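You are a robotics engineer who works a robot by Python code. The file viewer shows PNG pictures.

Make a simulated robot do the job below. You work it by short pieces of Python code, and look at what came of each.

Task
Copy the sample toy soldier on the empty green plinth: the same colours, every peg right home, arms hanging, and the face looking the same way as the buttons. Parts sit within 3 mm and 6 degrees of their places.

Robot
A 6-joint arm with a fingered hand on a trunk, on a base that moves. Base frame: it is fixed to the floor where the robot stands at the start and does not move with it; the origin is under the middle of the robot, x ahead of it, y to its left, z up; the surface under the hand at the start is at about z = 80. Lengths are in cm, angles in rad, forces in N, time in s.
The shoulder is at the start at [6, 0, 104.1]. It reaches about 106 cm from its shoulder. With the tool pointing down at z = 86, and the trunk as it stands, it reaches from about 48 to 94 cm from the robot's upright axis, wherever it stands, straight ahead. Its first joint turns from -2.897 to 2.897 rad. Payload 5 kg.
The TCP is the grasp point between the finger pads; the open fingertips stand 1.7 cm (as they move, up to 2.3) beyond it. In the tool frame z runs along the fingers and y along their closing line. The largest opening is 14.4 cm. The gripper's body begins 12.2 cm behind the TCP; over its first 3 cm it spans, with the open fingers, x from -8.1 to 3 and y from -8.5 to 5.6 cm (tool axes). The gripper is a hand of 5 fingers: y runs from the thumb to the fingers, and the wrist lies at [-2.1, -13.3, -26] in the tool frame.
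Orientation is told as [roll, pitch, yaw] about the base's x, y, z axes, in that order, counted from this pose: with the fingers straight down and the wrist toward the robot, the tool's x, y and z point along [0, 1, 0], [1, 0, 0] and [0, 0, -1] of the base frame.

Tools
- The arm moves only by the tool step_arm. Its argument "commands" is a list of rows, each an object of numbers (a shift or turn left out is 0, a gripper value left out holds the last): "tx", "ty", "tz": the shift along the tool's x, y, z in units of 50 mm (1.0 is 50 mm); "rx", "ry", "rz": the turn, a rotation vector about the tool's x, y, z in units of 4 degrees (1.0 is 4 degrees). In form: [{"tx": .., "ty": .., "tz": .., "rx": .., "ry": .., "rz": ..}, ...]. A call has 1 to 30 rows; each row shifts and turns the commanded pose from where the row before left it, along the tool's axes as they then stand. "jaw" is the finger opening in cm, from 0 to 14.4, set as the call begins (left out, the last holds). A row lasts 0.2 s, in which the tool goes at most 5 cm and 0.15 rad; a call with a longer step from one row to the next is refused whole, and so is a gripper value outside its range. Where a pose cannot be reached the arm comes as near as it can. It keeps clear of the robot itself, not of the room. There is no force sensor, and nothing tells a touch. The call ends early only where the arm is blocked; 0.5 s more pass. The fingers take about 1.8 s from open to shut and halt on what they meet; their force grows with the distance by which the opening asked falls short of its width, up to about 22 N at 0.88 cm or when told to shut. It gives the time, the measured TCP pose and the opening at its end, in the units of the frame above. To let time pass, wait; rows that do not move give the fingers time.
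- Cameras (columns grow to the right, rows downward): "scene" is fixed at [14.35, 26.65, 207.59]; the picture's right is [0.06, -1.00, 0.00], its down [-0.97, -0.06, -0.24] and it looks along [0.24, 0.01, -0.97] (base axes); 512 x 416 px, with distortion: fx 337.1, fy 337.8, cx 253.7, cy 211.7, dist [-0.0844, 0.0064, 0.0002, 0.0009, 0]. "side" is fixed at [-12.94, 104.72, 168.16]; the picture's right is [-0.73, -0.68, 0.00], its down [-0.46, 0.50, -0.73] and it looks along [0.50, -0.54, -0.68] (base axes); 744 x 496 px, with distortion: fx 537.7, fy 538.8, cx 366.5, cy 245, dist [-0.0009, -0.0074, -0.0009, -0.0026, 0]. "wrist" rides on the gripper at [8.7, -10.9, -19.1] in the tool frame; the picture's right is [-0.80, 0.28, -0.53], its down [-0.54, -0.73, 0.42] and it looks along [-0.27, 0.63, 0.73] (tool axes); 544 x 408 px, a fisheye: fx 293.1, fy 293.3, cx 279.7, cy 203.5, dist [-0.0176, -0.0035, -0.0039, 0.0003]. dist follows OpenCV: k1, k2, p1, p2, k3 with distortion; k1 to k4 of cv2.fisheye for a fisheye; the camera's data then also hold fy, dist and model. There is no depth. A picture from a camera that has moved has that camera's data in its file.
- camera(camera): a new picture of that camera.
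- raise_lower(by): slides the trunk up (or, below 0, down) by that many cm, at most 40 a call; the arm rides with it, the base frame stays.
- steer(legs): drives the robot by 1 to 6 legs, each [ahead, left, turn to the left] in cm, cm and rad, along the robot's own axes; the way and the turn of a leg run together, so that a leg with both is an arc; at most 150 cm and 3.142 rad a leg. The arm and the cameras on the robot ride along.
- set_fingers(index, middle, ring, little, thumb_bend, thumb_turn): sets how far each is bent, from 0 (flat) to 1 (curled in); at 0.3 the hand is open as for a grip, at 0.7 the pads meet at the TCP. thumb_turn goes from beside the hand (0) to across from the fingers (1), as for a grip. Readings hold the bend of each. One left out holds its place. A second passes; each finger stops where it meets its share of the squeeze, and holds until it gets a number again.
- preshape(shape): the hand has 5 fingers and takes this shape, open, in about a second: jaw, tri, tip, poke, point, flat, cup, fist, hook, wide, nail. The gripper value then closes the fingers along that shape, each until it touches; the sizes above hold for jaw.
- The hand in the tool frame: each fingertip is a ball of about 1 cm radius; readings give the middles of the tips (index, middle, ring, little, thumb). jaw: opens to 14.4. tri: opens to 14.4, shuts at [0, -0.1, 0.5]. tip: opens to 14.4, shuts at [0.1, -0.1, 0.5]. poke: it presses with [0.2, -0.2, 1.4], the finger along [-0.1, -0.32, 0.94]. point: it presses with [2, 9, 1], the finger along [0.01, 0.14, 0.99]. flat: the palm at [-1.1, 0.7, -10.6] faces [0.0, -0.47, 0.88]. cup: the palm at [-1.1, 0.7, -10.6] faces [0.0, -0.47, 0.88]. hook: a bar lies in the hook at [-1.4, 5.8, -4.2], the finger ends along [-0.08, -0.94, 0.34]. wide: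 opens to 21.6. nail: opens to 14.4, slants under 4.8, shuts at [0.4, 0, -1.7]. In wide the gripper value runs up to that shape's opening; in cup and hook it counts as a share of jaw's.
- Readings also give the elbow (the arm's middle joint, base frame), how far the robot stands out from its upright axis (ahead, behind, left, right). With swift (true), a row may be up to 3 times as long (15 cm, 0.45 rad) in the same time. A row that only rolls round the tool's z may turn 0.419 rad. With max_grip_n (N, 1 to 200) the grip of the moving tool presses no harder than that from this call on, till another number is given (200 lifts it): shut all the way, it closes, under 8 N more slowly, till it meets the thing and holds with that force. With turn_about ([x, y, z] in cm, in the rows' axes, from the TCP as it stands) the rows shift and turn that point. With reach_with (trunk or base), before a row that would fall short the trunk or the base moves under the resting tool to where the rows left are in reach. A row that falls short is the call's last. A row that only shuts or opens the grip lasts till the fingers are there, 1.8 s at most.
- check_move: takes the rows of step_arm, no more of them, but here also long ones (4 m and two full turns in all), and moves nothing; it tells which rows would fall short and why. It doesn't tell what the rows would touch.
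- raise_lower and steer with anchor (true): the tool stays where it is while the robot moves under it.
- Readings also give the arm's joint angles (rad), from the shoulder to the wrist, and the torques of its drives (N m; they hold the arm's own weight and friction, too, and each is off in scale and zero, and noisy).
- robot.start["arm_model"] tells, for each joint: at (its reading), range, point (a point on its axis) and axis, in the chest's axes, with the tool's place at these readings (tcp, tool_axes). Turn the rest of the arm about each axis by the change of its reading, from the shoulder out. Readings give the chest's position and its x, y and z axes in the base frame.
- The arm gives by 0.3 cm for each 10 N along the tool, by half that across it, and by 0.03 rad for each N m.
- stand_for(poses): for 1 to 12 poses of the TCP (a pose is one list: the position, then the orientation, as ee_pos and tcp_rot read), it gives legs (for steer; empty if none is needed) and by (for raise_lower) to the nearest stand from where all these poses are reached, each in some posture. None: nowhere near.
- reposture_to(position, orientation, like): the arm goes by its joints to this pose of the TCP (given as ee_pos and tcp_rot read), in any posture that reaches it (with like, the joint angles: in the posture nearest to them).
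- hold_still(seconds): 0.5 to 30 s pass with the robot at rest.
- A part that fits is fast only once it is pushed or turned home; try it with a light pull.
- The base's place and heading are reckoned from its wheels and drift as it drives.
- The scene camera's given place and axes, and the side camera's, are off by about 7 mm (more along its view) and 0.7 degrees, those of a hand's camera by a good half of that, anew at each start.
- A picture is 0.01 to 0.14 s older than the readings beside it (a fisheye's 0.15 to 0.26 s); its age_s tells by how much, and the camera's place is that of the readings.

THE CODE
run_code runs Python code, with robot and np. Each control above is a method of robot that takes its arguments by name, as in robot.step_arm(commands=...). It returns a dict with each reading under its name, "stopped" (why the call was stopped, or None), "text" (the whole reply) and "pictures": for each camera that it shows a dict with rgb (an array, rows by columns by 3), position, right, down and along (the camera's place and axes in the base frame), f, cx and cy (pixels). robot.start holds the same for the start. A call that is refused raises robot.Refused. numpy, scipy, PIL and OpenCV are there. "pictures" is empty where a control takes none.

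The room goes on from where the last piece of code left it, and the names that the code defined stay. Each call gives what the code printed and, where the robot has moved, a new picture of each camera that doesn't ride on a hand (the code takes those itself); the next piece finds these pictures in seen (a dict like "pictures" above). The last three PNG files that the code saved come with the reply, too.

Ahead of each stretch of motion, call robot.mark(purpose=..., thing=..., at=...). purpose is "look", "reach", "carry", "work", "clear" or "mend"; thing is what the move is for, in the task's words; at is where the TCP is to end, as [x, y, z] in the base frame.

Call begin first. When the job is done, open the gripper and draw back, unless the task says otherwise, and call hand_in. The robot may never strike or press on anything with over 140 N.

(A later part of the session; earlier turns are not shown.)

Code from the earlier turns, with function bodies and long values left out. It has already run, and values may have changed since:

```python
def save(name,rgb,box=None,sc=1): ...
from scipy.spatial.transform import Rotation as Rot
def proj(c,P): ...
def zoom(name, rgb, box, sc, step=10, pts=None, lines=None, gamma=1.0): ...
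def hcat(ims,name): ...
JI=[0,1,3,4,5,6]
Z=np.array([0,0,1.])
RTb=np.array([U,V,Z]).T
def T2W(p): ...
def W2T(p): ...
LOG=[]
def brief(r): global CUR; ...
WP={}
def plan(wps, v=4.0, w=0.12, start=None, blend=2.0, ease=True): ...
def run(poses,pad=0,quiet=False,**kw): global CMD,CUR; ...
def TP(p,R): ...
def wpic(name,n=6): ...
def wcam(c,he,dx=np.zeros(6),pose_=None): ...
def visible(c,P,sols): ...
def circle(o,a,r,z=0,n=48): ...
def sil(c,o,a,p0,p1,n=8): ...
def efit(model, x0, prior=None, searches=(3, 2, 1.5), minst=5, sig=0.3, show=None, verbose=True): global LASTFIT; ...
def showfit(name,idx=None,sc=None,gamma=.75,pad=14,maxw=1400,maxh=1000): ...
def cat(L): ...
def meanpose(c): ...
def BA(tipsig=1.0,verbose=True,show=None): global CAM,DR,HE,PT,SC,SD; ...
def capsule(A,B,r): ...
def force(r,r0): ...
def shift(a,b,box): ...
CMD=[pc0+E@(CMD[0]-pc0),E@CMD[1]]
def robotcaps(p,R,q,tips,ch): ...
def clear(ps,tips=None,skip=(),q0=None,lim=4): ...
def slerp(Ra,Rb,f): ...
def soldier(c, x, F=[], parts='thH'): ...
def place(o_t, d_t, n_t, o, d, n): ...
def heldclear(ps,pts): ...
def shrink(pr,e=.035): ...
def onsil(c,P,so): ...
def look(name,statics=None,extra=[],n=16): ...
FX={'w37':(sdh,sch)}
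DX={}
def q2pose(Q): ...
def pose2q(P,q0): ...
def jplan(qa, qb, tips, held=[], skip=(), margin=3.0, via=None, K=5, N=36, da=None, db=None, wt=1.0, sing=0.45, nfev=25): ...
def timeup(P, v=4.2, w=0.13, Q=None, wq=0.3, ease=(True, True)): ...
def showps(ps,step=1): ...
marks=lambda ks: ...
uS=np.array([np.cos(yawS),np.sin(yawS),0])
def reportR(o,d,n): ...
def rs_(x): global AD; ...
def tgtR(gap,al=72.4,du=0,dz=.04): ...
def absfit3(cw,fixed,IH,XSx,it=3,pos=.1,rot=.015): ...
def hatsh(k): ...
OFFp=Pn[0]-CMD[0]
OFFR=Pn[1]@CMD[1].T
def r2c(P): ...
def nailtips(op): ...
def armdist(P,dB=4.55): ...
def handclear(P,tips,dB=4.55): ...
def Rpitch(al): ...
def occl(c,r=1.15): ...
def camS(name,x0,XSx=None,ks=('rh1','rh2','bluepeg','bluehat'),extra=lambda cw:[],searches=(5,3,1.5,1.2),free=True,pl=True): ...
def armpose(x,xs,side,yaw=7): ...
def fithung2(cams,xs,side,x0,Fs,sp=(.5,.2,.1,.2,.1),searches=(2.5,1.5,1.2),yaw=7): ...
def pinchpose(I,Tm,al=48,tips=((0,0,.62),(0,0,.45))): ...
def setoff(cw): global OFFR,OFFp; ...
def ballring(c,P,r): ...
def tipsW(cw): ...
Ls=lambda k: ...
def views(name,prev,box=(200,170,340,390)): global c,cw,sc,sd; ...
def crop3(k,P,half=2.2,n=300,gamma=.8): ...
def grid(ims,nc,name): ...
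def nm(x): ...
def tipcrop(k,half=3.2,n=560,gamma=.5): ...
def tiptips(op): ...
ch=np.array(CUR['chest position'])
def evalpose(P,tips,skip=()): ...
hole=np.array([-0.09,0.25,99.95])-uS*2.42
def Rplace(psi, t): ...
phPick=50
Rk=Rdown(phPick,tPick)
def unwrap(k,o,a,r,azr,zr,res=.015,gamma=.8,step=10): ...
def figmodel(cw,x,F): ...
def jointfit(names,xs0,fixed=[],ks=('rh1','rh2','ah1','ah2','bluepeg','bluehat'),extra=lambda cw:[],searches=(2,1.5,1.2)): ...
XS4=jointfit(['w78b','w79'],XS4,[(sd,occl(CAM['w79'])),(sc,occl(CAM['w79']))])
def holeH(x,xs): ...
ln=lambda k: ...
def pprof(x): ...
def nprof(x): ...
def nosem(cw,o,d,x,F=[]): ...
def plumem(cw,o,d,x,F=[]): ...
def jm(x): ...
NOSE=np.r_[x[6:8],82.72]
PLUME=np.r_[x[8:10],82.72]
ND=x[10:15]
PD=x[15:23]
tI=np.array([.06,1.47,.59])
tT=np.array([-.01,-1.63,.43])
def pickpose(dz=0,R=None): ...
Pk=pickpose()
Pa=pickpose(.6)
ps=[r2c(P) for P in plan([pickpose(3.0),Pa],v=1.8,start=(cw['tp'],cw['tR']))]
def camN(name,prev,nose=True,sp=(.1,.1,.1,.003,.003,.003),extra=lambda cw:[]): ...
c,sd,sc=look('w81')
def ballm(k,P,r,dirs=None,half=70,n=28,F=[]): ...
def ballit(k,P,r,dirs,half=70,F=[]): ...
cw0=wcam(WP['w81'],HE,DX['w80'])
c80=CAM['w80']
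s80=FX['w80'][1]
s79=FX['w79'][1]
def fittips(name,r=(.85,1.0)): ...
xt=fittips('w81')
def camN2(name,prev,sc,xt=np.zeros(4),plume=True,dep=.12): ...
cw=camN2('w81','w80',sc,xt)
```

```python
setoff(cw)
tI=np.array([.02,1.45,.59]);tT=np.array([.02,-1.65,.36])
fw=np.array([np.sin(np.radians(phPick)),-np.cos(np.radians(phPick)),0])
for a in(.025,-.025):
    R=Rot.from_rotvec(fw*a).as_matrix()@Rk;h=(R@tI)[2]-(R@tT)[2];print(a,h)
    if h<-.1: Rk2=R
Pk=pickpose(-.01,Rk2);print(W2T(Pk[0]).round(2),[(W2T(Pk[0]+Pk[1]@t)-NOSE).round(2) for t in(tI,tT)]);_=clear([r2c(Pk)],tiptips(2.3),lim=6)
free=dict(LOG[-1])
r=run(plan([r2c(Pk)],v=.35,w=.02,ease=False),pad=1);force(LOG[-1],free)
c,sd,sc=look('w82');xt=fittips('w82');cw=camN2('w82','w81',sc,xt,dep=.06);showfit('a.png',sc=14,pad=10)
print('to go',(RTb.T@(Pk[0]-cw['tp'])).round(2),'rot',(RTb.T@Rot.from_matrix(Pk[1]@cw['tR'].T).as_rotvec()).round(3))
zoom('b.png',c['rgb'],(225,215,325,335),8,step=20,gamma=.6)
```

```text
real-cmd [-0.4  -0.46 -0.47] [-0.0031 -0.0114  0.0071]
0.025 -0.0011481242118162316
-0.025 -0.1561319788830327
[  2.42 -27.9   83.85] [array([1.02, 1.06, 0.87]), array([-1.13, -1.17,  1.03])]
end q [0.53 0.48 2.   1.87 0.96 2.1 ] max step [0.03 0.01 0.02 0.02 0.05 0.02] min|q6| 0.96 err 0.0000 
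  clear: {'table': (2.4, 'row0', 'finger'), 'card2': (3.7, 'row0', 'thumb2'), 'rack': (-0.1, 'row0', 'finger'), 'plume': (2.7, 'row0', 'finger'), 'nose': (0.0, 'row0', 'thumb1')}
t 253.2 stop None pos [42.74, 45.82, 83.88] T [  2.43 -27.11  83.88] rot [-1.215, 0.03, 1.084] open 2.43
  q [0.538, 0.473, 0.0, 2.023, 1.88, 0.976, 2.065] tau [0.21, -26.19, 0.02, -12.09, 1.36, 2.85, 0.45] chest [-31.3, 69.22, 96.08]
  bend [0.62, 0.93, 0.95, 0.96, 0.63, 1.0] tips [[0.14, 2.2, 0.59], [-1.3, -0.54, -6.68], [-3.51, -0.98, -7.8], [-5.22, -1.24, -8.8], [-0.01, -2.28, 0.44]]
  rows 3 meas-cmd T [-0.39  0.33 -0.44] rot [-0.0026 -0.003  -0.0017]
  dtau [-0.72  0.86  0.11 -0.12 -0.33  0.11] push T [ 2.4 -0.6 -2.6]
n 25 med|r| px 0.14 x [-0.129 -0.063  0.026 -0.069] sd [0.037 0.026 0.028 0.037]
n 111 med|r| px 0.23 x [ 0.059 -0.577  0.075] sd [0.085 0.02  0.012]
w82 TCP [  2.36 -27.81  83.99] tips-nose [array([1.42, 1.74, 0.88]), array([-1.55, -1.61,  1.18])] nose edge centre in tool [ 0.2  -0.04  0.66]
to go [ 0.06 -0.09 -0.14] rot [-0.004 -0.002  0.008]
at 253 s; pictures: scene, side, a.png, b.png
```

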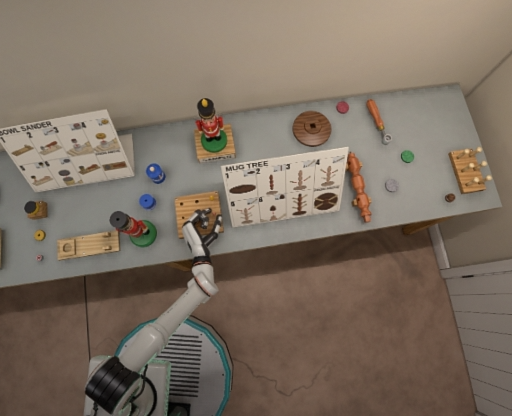

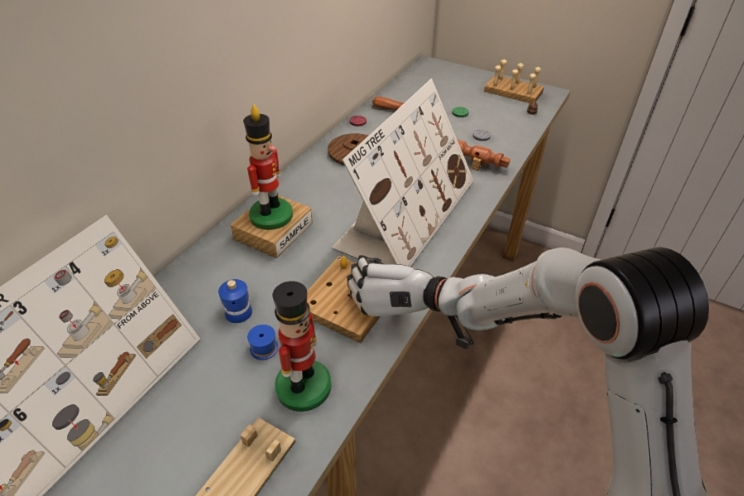

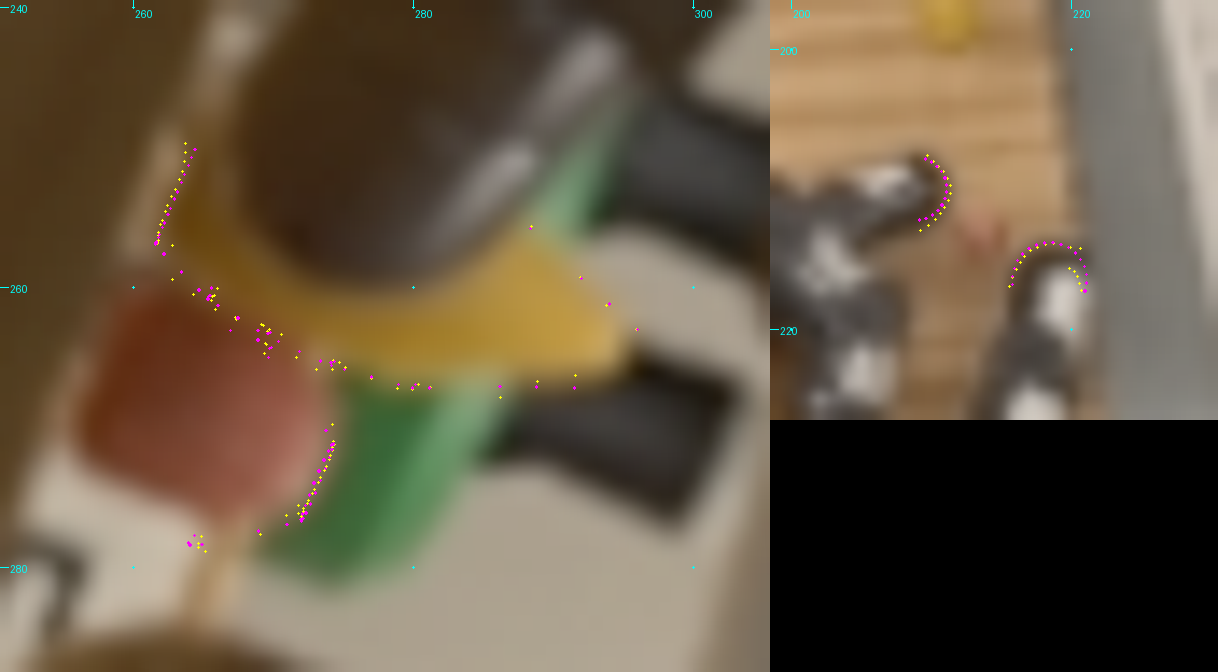

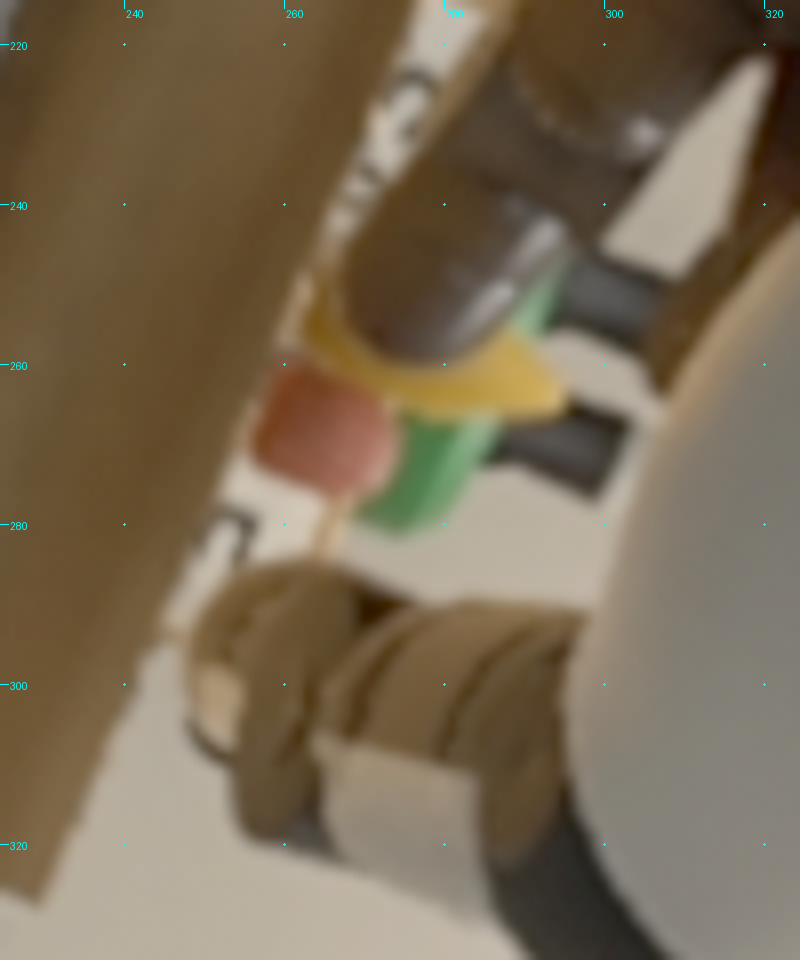

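```python
free=dict(LOG[-1])
r=run([(CMD[0]+RTb@[.06,-.09,-.19],CMD[1])],pad=1);force(LOG[-1],free)
c,sd,sc=look('w83');xt=fittips('w83');cw=camN2('w83','w82',sc,xt,dep=.06);showfit('a.png',sc=14,pad=10)
print('to go',(RTb.T@(Pk[0]-cw['tp'])).round(2),'rot',(RTb.T@Rot.from_matrix(Pk[1]@cw['tR'].T).as_rotvec()).round(3))
zoom('b.png',c['rgb'],(225,215,325,335),8,step=20,gamma=.6)
```

```text
t 253.8 stop None pos [42.64, 45.76, 83.77] T [  2.32 -27.14  83.77] rot [-1.215, 0.028, 1.084] open 2.47
  q [0.541, 0.478, 0.0, 2.021, 1.878, 0.981, 2.063] tau [1.16, -24.94, -0.02, -11.48, 1.27, 2.44, 0.49] chest [-31.32, 69.22, 96.08]
  bend [0.62, 0.93, 0.95, 0.96, 0.63, 1.0] tips [[0.01, 2.28, 0.59], [-1.3, -0.54, -6.68], [-3.51, -0.98, -7.8], [-5.22, -1.24, -8.8], [-0.01, -2.28, 0.44]]
  rows 2 meas-cmd T [-0.56  0.39 -0.36] rot [-0.001  -0.0043 -0.0017]
  dtau [ 0.95  1.25  0.61 -0.09 -0.41  0.04] push T [-1.1 -0.4 -1.4]
n 27 med|r| px 0.23 x [-0.125 -0.113 -0.118  0.009] sd [0.041 0.032 0.04  0.03 ]
n 108 med|r| px 0.27 x [ 0.035 -0.637 -0.033] sd [0.062 0.023 0.015]
w83 TCP [  2.29 -27.89  83.73] tips-nose [array([1.44, 1.69, 0.75]), array([-1.62, -1.69,  0.92])] nose edge centre in tool [-0.04  0.06  0.57]
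to go [ 0.13 -0.01  0.12] rot [-0.005 -0.002  0.007]
at 254 s; pictures: scene, side, a.png, b.png
```

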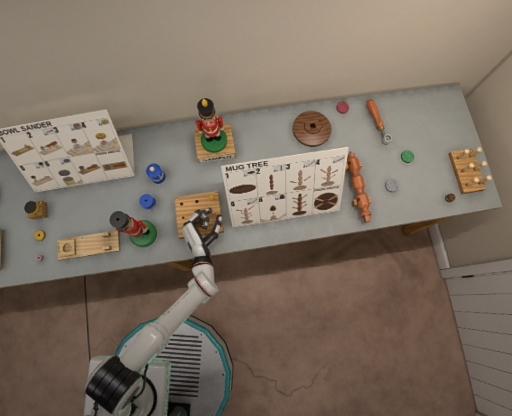

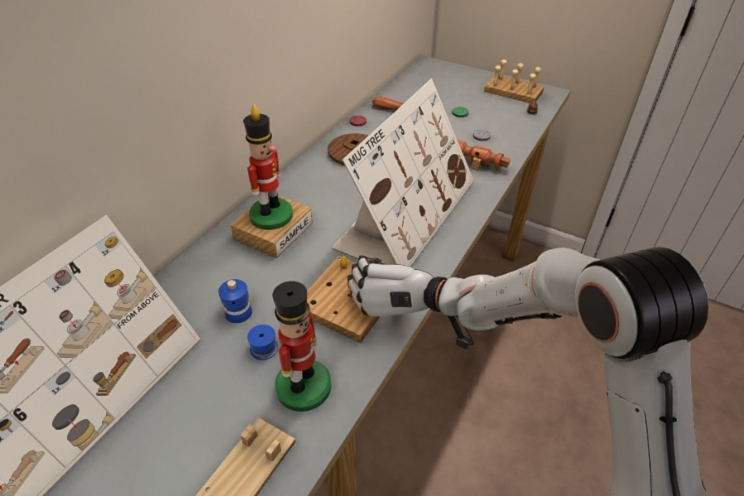

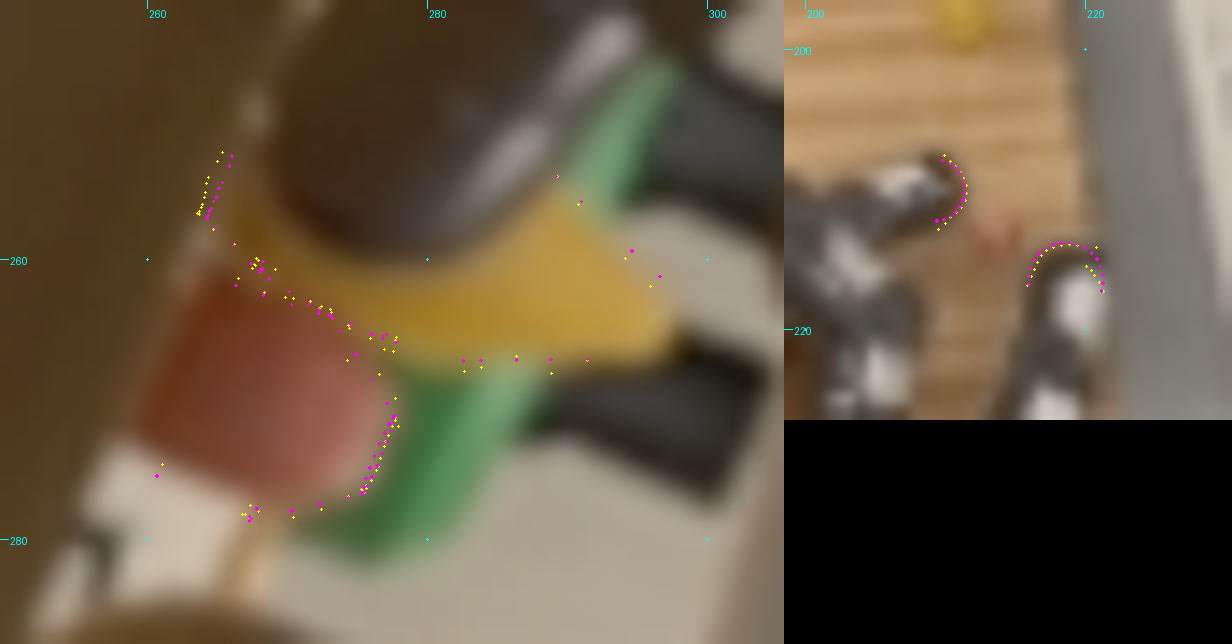

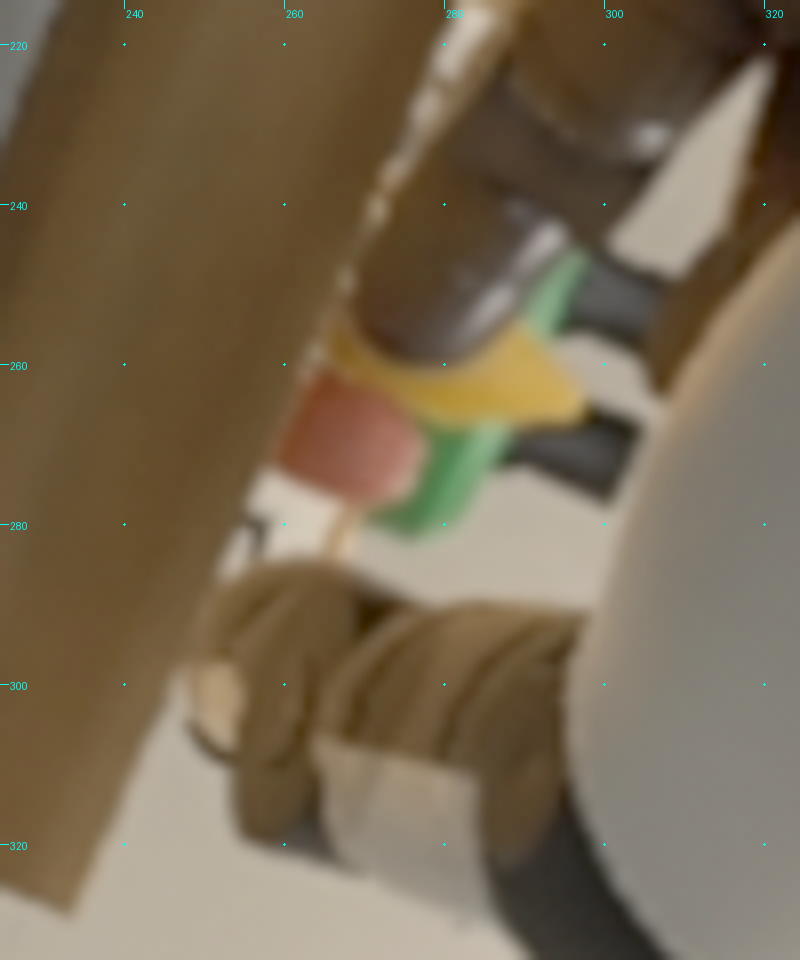

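```python
r=run([tuple(CMD)]*5,jaw=0,max_grip_n=6)
c,sd,sc=look('w84');meanpose(c);cw=CAM['w84']=wcam(c,HE,DX['w83']);DX['w84']=DX['w83']
hcat([zoom(None,WP['w83']['rgb'],(240,230,305,315),10,step=10,gamma=.6),zoom(None,c['rgb'],(240,230,305,315),10,step=10,gamma=.6)],'a.png')
zoom('c.png',sc['rgb'],(198,200,228,230),24,step=5,gamma=.8,lines=[proj(sc,circle(T2W(NOSE),Z,.63,.85,n=24)[0])])
```

```text
t 255.3 stop None pos [42.74, 45.79, 83.74] T [  2.42 -27.14  83.74] rot [-1.219, 0.028, 1.087] open 0.59
  q [0.539, 0.478, 0.0, 2.019, 1.88, 0.983, 2.061] tau [1.84, -23.94, 0.04, -10.25, 1.18, 1.98, 0.52] chest [-31.31, 69.23, 96.08]
  bend [0.66, 0.97, 0.99, 1.0, 0.67, 1.0] tips [[0.08, 1.4, 0.68], [-1.22, -0.58, -7.5], [-3.48, -0.97, -8.6], [-5.13, -0.98, -9.5], [0.04, -1.51, 0.4]]
  rows 5 meas-cmd T [-0.45  0.39 -0.39] rot [-0.0036 -0.0074  0.0014]
at 255 s; pictures: scene, side, a.png, c.png
```

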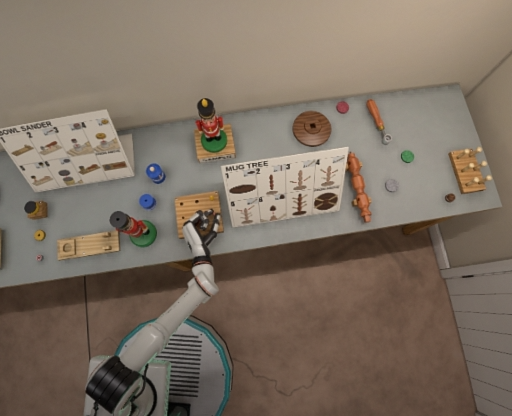

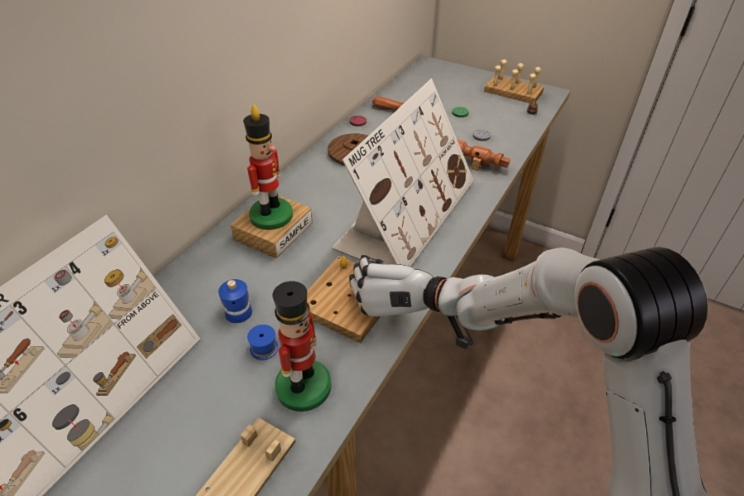

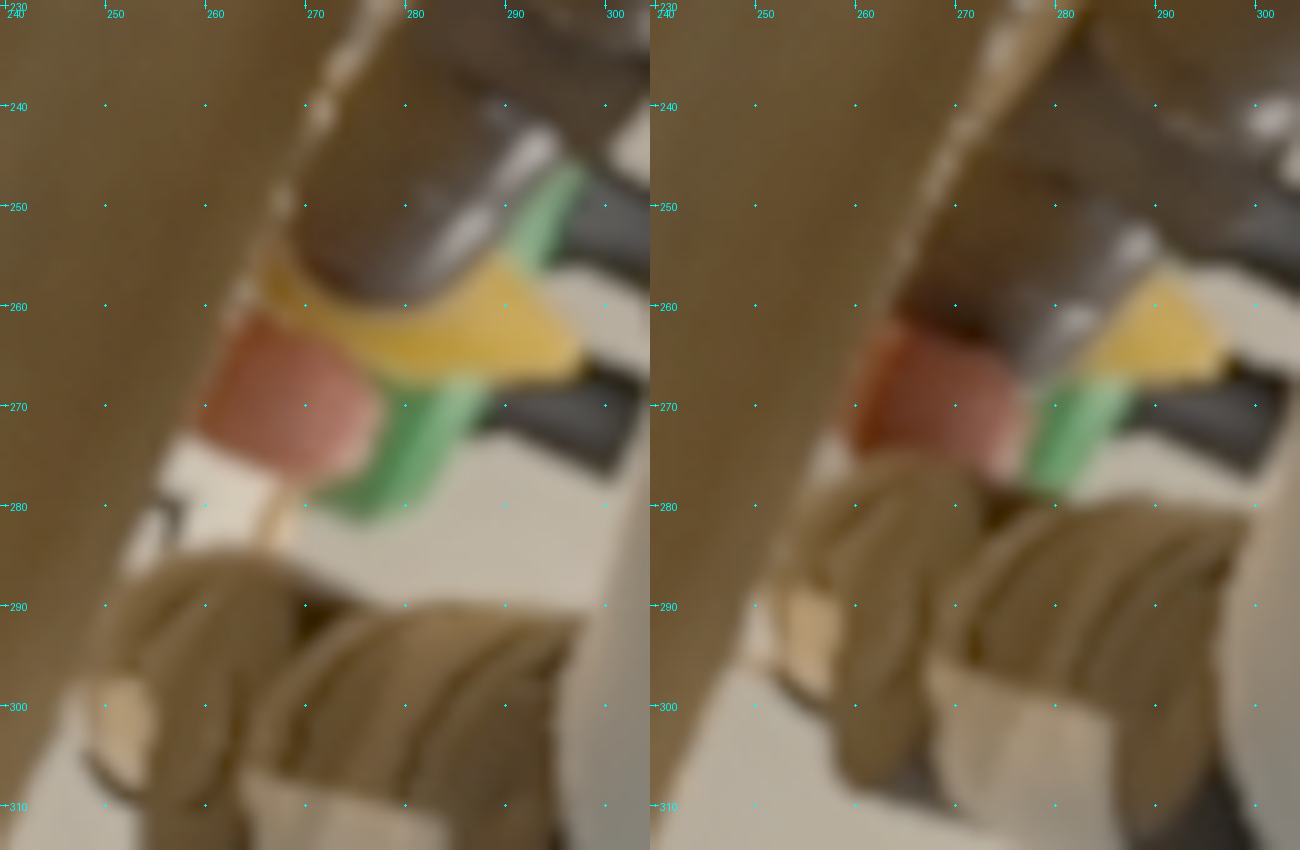

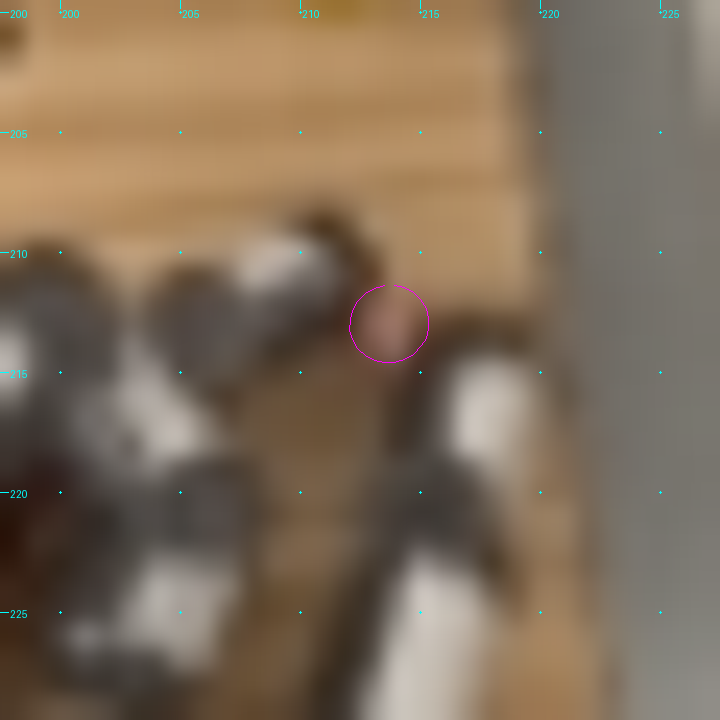

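```python
robot.mark(purpose='carry',thing='nose',at=[float(v) for v in T2W(hole-uS*1.4)])
r=run([(CMD[0]+Z*.4,CMD[1]),(CMD[0]+Z*.8,CMD[1])],pad=2)
c,sd,sc=look('w85');meanpose(c);cw=CAM['w85']=wcam(c,HE,DX['w83']);DX['w85']=DX['w83']
hcat([zoom(None,WP['w84']['rgb'],(235,230,300,315),10,step=10,gamma=.6),zoom(None,c['rgb'],(235,230,300,315),10,step=10,gamma=.6)],'a.png')
zoom('c.png',sc['rgb'],(198,200,228,230),24,step=5,gamma=.8)
```

```text
t 256.4 stop None pos [42.72, 45.78, 84.5] T [  2.4  -27.14  84.5 ] rot [-1.215, 0.032, 1.085] open 0.65
  q [0.538, 0.461, 0.0, 2.021, 1.871, 0.969, 2.084] tau [1.75, -26.1, 0.09, -12.43, 1.35, 2.97, 0.41] chest [-31.3, 69.22, 96.08]
  bend [0.67, 0.98, 1.0, 1.0, 0.67, 1.0] tips [[0.28, 1.32, 0.63], [-1.21, -0.49, -7.81], [-3.65, -0.78, -8.81], [-5.19, -0.86, -9.62], [0.03, -1.73, 0.4]]
  rows 4 meas-cmd T [-0.47  0.39 -0.43] rot [-0.0041 -0.0017 -0.0007]
at 256 s; pictures: scene, side, a.png, c.png
```

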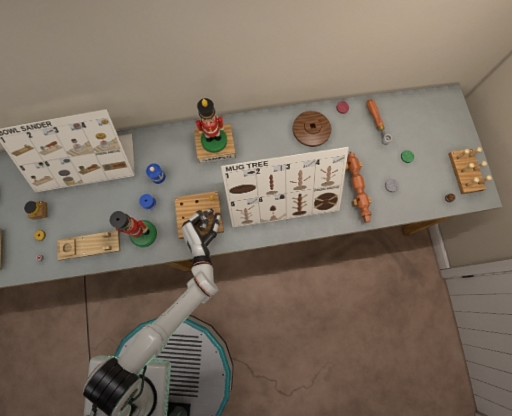

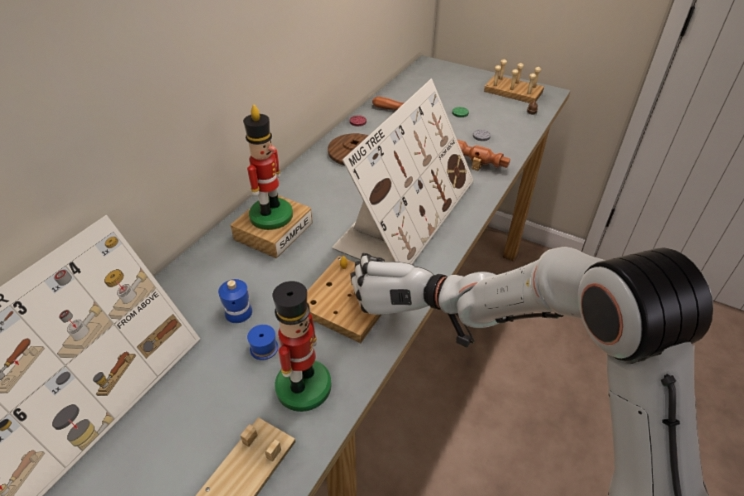

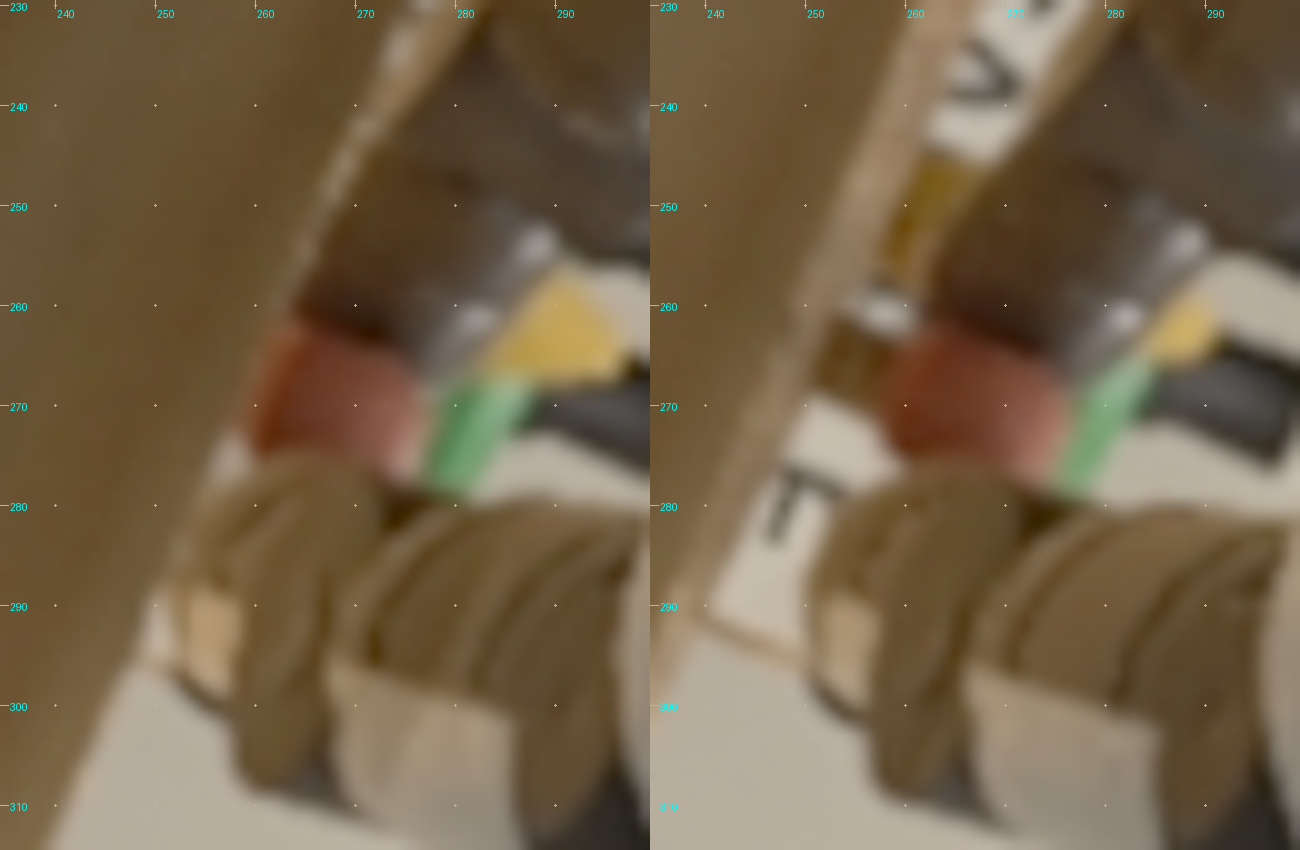

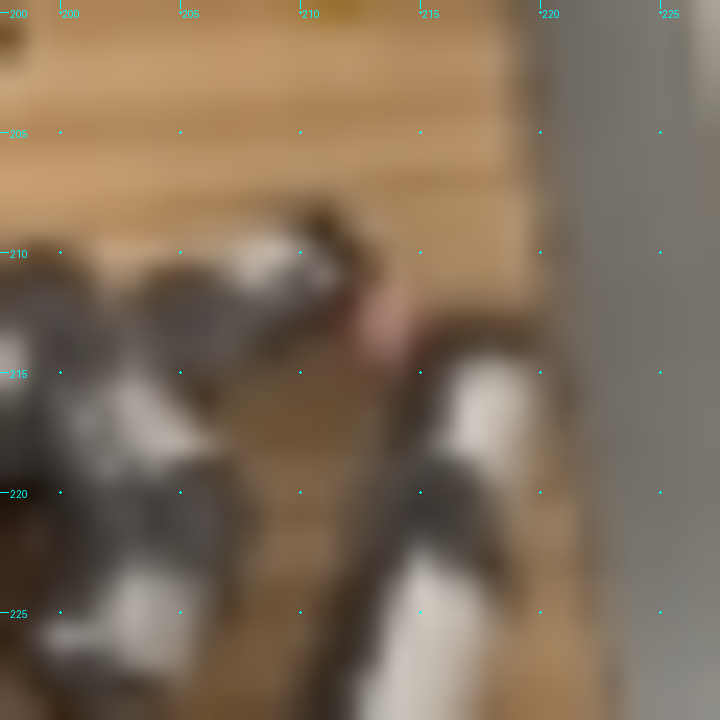

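```python
r=robot.hold_still(seconds=1.5);brief(r)
c2=wpic('w85b',8);d=shift(WP['w85']['rgb'],c2['rgb'],(256,258,282,282));print(d,shift(WP['w85']['rgb'],c2['rgb'],(248,280,280,312)))
if np.abs(d[0]).max()<.35:
    r=run([(CMD[0]+Z*h,CMD[1]) for h in(.6,1.4,2.2,3.0,3.5)],pad=0)
    c,sd,sc=look('w86');meanpose(c);cw=CAM['w86']=wcam(c,HE,DX['w83']);DX['w86']=DX['w83']
hcat([zoom(None,c2['rgb'],(235,240,300,305),10,step=10,gamma=.6),zoom(None,c['rgb'],(235,240,300,305),10,step=10,gamma=.6)],'a.png')
```

```text
t 257.9 stop None pos [42.72, 45.77, 84.49] T [  2.4  -27.15  84.49] rot [-1.215, 0.032, 1.085] open 0.65
  q [0.539, 0.461, 0.0, 2.021, 1.871, 0.969, 2.084] tau [1.18, -26.35, 0.07, -12.21, 1.42, 2.86, 0.39] chest [-31.3, 69.22, 96.08]
  bend [0.67, 0.97, 0.99, 1.0, 0.67, 1.0] tips [[0.28, 1.32, 0.63], [-1.21, -0.44, -7.55], [-3.57, -0.82, -8.76], [-5.23, -1.03, -9.55], [0.03, -1.73, 0.4]]
(array([ 0.12, -0.05], dtype=float32), 0.995) (array([ 0.09, -0.06], dtype=float32), 0.997)
t 259.2 stop None pos [42.53, 45.69, 87.87] T [  2.19 -27.19  87.87] rot [-1.215, 0.032, 1.085] open 0.65
  q [0.539, 0.389, 0.0, 2.018, 1.82, 0.923, 2.189] tau [0.59, -25.22, 0.09, -13.24, 1.55, 2.89, 0.37] chest [-31.31, 69.22, 96.08]
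  bend [0.67, 0.97, 0.99, 1.0, 0.67, 1.0] tips [[0.28, 1.32, 0.63], [-1.21, -0.44, -7.55], [-3.57, -0.82, -8.76], [-5.23, -1.03, -9.55], [0.03, -1.73, 0.4]]
  rows 5 meas-cmd T [-0.68  0.34 -0.56] rot [-0.0041 -0.0017 -0.0007]
at 259 s; pictures: scene, side, a.png
```

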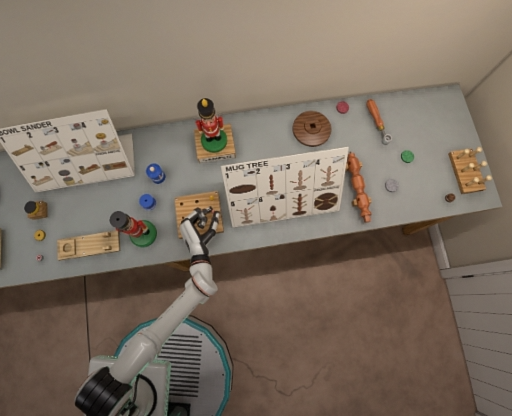

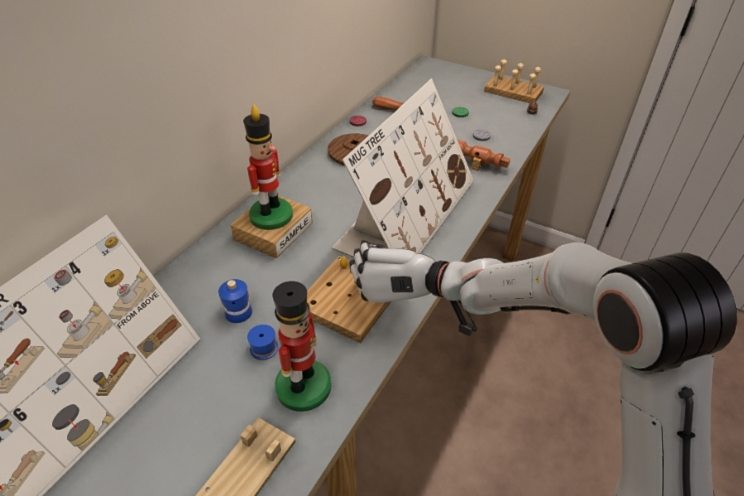

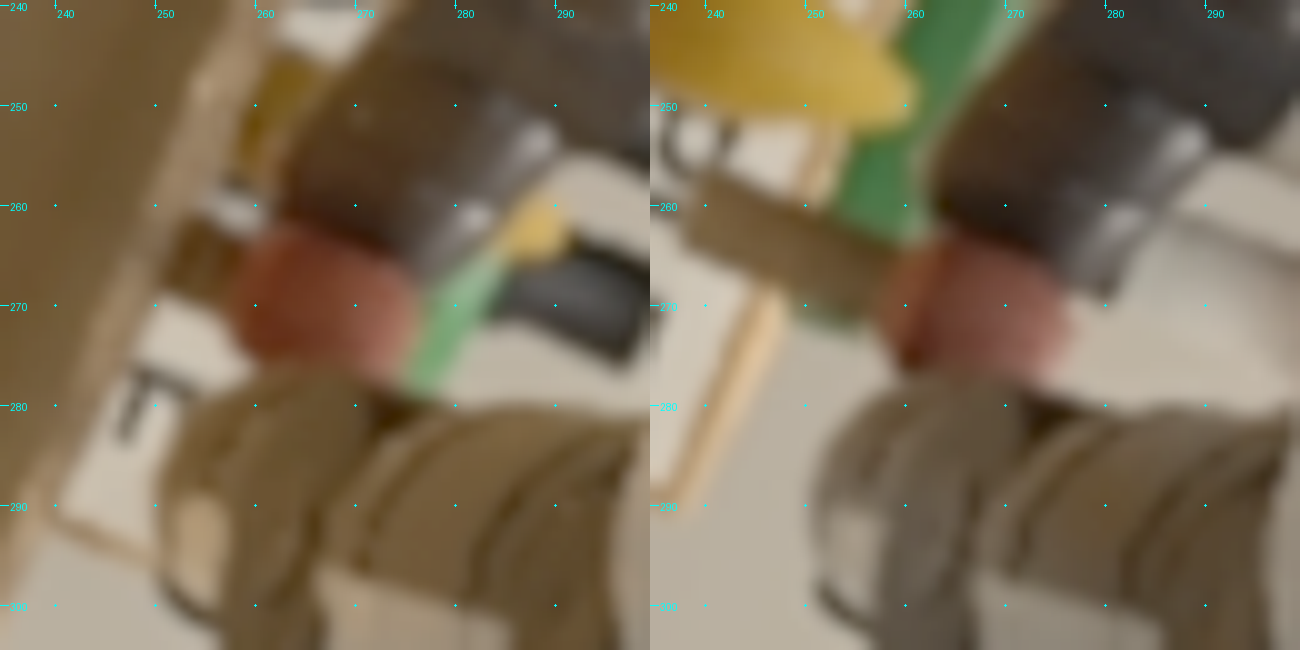

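```python
def ihpose(x):
    # x: base centre in tool (3), tilts toward tool y and toward w (2)
    d=d0T+x[3]*np.array([0,1,0])+x[4]*w0T;return x[:3],d/np.linalg.norm(d)
def nose2(k,o,d,G,F=[],parts='np'):
    # o base centre, d toward the peg tip; G: peg r, peg length, chamfer
    pr=[(0.02,-1.392),(.25,-1.39),(.63,-.85),(.62,-.2),(G[3],0),(G[0],0.001),(G[0],G[1]-G[2]),(G[0]-G[2],G[1]),(0.02,G[1]+.002)]
    P,T=cat([sil(k,o,d,pr[5],pr[6],12)]+[sil(k,o,d,pr[i],pr[i+1],3) for i in(1,2,3)]+[circle(o,d,pr[i][0],pr[i][1],n=20) for i in(1,6,7)]);so=(o,d,shrink(pr))
    return (k,P,T,[so]+F,lambda uv:onsil(k,P,so))
def tipballs(cw,g=.05):
    p,R,t=cw['tp'],cw['tR'],cw['tips'];return [capsule(p+R@t[0],p+R@(t[0]+[0,1.6,-1.9]),.85+g),capsule(p+R@t[4],p+R@(t[4]+[0,-1.3,-2.6]),1.03+g)]
c85=CAM['w85'];d0T=c85['tR'].T@(-Z);w0T=np.cross(d0T,[0,1,0]);w0T/=np.linalg.norm(w0T);w0T*=-np.sign(w0T[2]);print('d0',d0T.round(3),'w0',w0T.round(3))
o0=c85['tR'].T@(T2W(NOSE)-c85['tp']);print('rack axis in tool at w85',o0.round(2),'w',o0@w0T)
pl=np.array([.08,-.1,.5]);print('pinch line w',pl@w0T)
def fitnose(cams,Fs,cw,x0,G0,sp=(.3,.3,.3,.1,.03),spG=(.05,.3,.04,.1),wref=None,wsd=.03,searches=(2.5,1.5,1.2)):
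    X0=np.r_[x0,G0];wref=x0[:3]@w0T if wref is None else wref
    def m(x):
        o,d=ihpose(x);return [nose2(k,cw['tp']+cw['tR']@o,cw['tR']@d,x[5:],F) for k,F in zip(cams,Fs)]
    x,s=efit(m,X0,prior=lambda x:np.r_[(x-X0)/np.r_[sp,spG]*2,[(x[:3]@w0T-wref)/wsd]*4],searches=searches,minst=3,verbose=False)
    o,d=ihpose(x);print('in hand o',o.round(3),'w %.3f'%(o@w0T),'tilts',np.degrees(x[3:5]).round(1),'G',x[5:].round(3),'tip',(o+d*x[6]).round(3),'sd',s[:5].round(3));return x[:5],x[5:]
ob=pl+d0T*.85;ob+=w0T*(-.06)
IHN,GN=fitnose([cw],[tipballs(cw)],cw,np.r_[ob,0,0],np.array([.3,1.6,.06,.45]));showfit('a.png',sc=20,pad=6)
def robotsols(P,q,tips): return [capsule(a,b,r) for a,b,r in robotcaps(P[0],P[1],q,tips,ch) if np.linalg.norm(b-a)>0]
eH=np.array([np.cos(np.radians(5.3)),np.sin(np.radians(5.3)),0]);fH=np.cross(Z,eH);HOLE=np.array([-2.545,.105,99.98])
def noseplace(psi,gap,IH=None,H=None,e=None):
    o,d=ihpose(IHN if IH is None else IH);H=HOLE if H is None else H;e=eH if e is None else e;w=np.cos(np.radians(psi))*Z-np.sin(np.radians(psi))*np.cross(Z,e);w-=e*(w@e);w/=np.linalg.norm(w);n=w0T-d*(w0T@d);n/=np.linalg.norm(n)
    return TP(*place(o,d,n,H-e*(GN[1]+gap),e,w))
tipsP=np.array(CUR['fingertips'])
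for psi in(20,30,40,50,60,75):
    P=noseplace(psi,.5);q=pose2q(P,[.1,.1,0,1.7,-.3,1.3,.9]);S=robotsols(P,q,tipsP);o,d=ihpose(IHN);pts=np.array([P[0]+P[1]@(o+d*s) for s in(0,.5,1,1.6,2.1)])
    Ph=noseplace(psi,-GN[1]);print(psi,q[JI].round(2),'side',visible(sd,pts,S).astype(int),'scene',visible(sc,pts,S).astype(int),'home clearance',handclear(Ph,tipsP,3.8))
```

```text
d0 [0.938 0.025 0.346] w0 [ 0.346 -0.    -0.938]
rack axis in tool at w85 [1.42 0.06 1.13] w -0.5681443021821194
pinch line w -0.44135942840015724
in hand o [ 0.807 -0.097  0.832] w -0.501 tilts [ 0.3 -0.1] G [0.382 1.827 0.313 0.443] tip [ 2.518 -0.043  1.469] sd [0.022 0.021 0.028 0.019 0.029]
20 [-0.02 -0.08  1.86 -0.57  1.16  1.21] side [0 0 0 1 1] scene [0 0 1 1 1] home clearance (np.float64(-0.25), array([0.3, 1.3, 0.6]), array([4.25, 3.5 ]))
30 [ 0.09 -0.04  1.81 -0.36  1.22  1.03] side [0 0 1 1 1] scene [1 1 1 1 1] home clearance (np.float64(-0.3), array([0.3, 1.3, 0.6]), array([4.49, 3.35]))
40 [ 0.18  0.02  1.76 -0.19  1.31  0.86] side [0 0 1 1 1] scene [0 0 1 1 1] home clearance (np.float64(-0.35), array([0.3, 1.3, 0.6]), array([4.59, 3.01]))
50 [ 0.27  0.09  1.71 -0.06  1.43  0.71] side [0 0 1 1 1] scene [0 0 1 1 1] home clearance (np.float64(-0.4), array([0.3, 1.3, 0.6]), array([4.37, 2.63]))
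60 [0.34 0.17 1.67 0.04 1.55 0.59] side [0 0 1 1 1] scene [0 1 1 1 1] home clearance (np.float64(-0.45), array([0.3, 1.3, 0.6]), array([4.15, 2.34]))
75 [0.42 0.29 1.63 0.14 1.75 0.44] side [0 0 1 1 1] scene [0 1 1 1 1] home clearance (np.float64(-0.51), array([ 0. , -1.7,  0.4]), array([3.83, 2.  ]))
at 259 s; pictures: a.png
```

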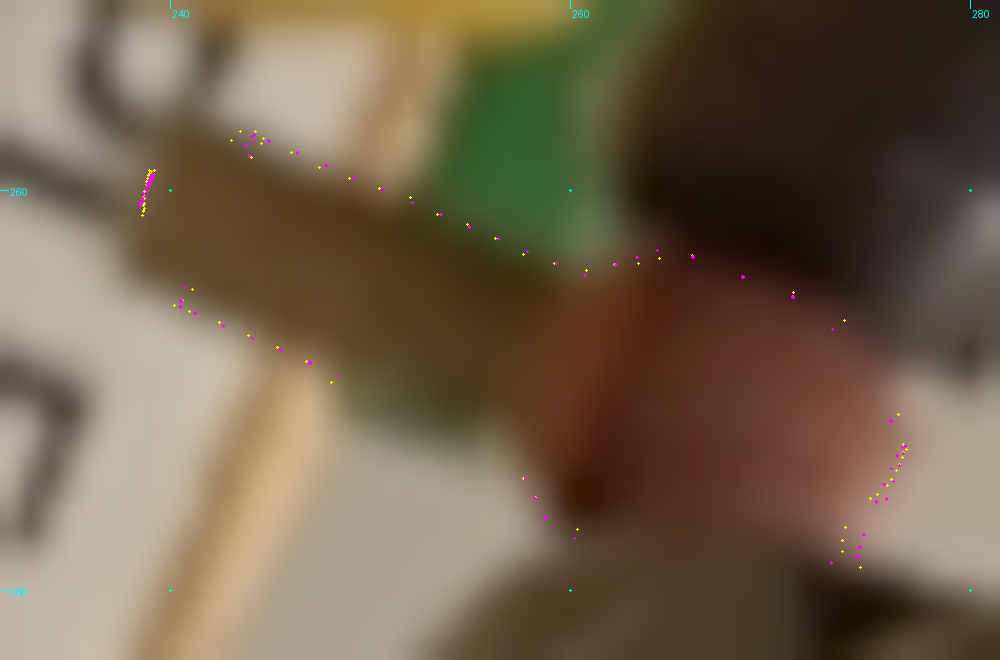

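```python
PSI=30
DX['w86']=DX['w83'];cw=CAM['w86'];setoff(cw);OFFa=(OFFp.copy(),OFFR.copy())
OFFb=(RTb@np.array([-.55,-.42,-.52]),Rot.from_rotvec(RTb@np.array([-.002,-.003,.001])).as_matrix())
o,d=ihpose(IHN);held=[(o-d*.7,o+d*1.6,.6)]
Pn1=noseplace(PSI,1.2);qa=pose2q((cw['tp'],cw['tR']),CUR['joint angles']);qn1=pose2q(Pn1,[.1,0,0,1.8,-.3,1.2,1.0])
Q=jplan(qa,qn1,tipsP,held=held,skip=('nose',),margin=3.5,da=RTb@np.array([-.45,.1,.89]),db=RTb@np.array([.9,.4,.1]));P_=q2pose(Q);ps=timeup(P_,Q=Q,v=3.5,w=.125)
showps(ps,2)
def blendoff(ps,A,B):
    out=[]
    for i,P in enumerate(ps):
        f=(i+1)/len(ps);out.append((P[0]-(A[0]*(1-f)+B[0]*f),slerp(A[1],B[1],f).T@P[1]))
    return out
pc=blendoff(ps,OFFa,OFFb);_=clear(pc,tipsP,skip=('nose',));heldclear(ps,[o+d*1.8]);print(len(pc))
```

```text
real-cmd [-0.71 -0.38 -0.57] [-0.0004 -0.0078 -0.0001]
cost 13.4 len 33 turn 3.34 min|q6| 0.94 {'card2': (2.8, 0), 'soldier': (0.6, 299), 'rack': (1.6, 0), 'plume': (3.8, 0)}
0 [  1.8 -27.6  88.5] x [-0.29  0.15 -0.94] z [ 0.73 -0.6  -0.32]
2 [  0.6 -25.9  90.5] x [-0.32 -0.08 -0.94] z [ 0.82 -0.53 -0.23]
4 [ -0.4 -23.9  91.8] x [-0.31 -0.3  -0.9 ] z [ 0.89 -0.42 -0.17]
6 [ -1.2 -21.6  92.7] x [-0.27 -0.5  -0.82] z [ 0.95 -0.29 -0.13]
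8 [ -2.1 -19.4  93.5] x [-0.18 -0.68 -0.71] z [ 0.98 -0.15 -0.11]
10 [ -3.  -17.1  94.4] x [-0.07 -0.81 -0.58] z [ 0.99 -0.   -0.12]
12 [ -3.9 -14.9  95.2] x [ 0.07 -0.9  -0.43] z [ 0.98  0.15 -0.15]
14 [ -4.8 -12.8  96. ] x [ 0.23 -0.94 -0.27] z [ 0.94  0.29 -0.2 ]
16 [ -5.8 -10.7  96.8] x [ 0.39 -0.91 -0.12] z [ 0.87  0.41 -0.28]
18 [-6.7 -8.6 97.6] x [ 0.55 -0.84  0.02] z [ 0.78  0.5  -0.38]
20 [-7.5 -6.5 98.4] x [ 0.69 -0.71  0.14] z [ 0.67  0.56 -0.48]
22 [-8.  -4.2 99.2] x [ 0.81 -0.54  0.23] z [ 0.56  0.58 -0.59]
24 [-7.9 -2.3 99.9] x [ 0.89 -0.34  0.29] z [ 0.44  0.57 -0.69]
26 [ -7.   -0.9 100.3] x [ 0.94 -0.12  0.32] z [ 0.33  0.53 -0.78]
end q [ 0.07 -0.04  1.8  -0.37  1.24  1.03] max step [0.05 0.03 0.02 0.1  0.03 0.05] min|q6| 0.92 err 0.0000 
  clear: {'soldier': (1.6, 'row27', 'finger'), 'plume': (3.7, 'row0', 'finger')}
  held part: {'soldier': 0.8, 'rack': 2.9, 'nose': 1.3}
28
at 259 s; pictures: none, as the robot has not moved
```

```python
robot.mark(purpose='carry',thing='nose',at=[float(v) for v in noseplace(PSI,-1.7)[0]-OFFb[0]])
r=run(pc,pad=1)
c,sd,sc=look('w87');DX['w87']=DX['w79'];meanpose(c)
save('a.png',c['rgb'],(120,120,400,400),4)
zoom('b.png',sd['rgb'],(265,270,345,350),11,step=10,gamma=.8)
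zoom('c.png',sc['rgb'],(100,205,150,255),18,step=10,gamma=.8)
```

```text
t 265.9 stop None pos [27.89, 70.42, 100.33] T [ -6.7    0.14 100.33] rot [0.373, 0.526, -1.218] open 0.35
  q [0.082, -0.066, 0.0, 1.838, -0.353, 1.216, 1.026] tau [0.63, -18.22, 0.01, -15.78, -0.22, -1.21, 0.11] chest [-31.32, 69.24, 96.03]
  bend [0.66, 0.98, 0.99, 1.0, 0.67, 1.0] tips [[0.24, 1.31, 0.75], [-1.27, -0.56, -7.66], [-3.57, -0.82, -8.76], [-5.23, -1.03, -9.55], [0.0, -1.58, 0.43]]
  rows 29 meas-cmd T [-0.68  0.35 -0.54] rot [ 0.0007 -0.0025  0.0072]
at 266 s; pictures: scene, side, a.png, b.png, c.png
```

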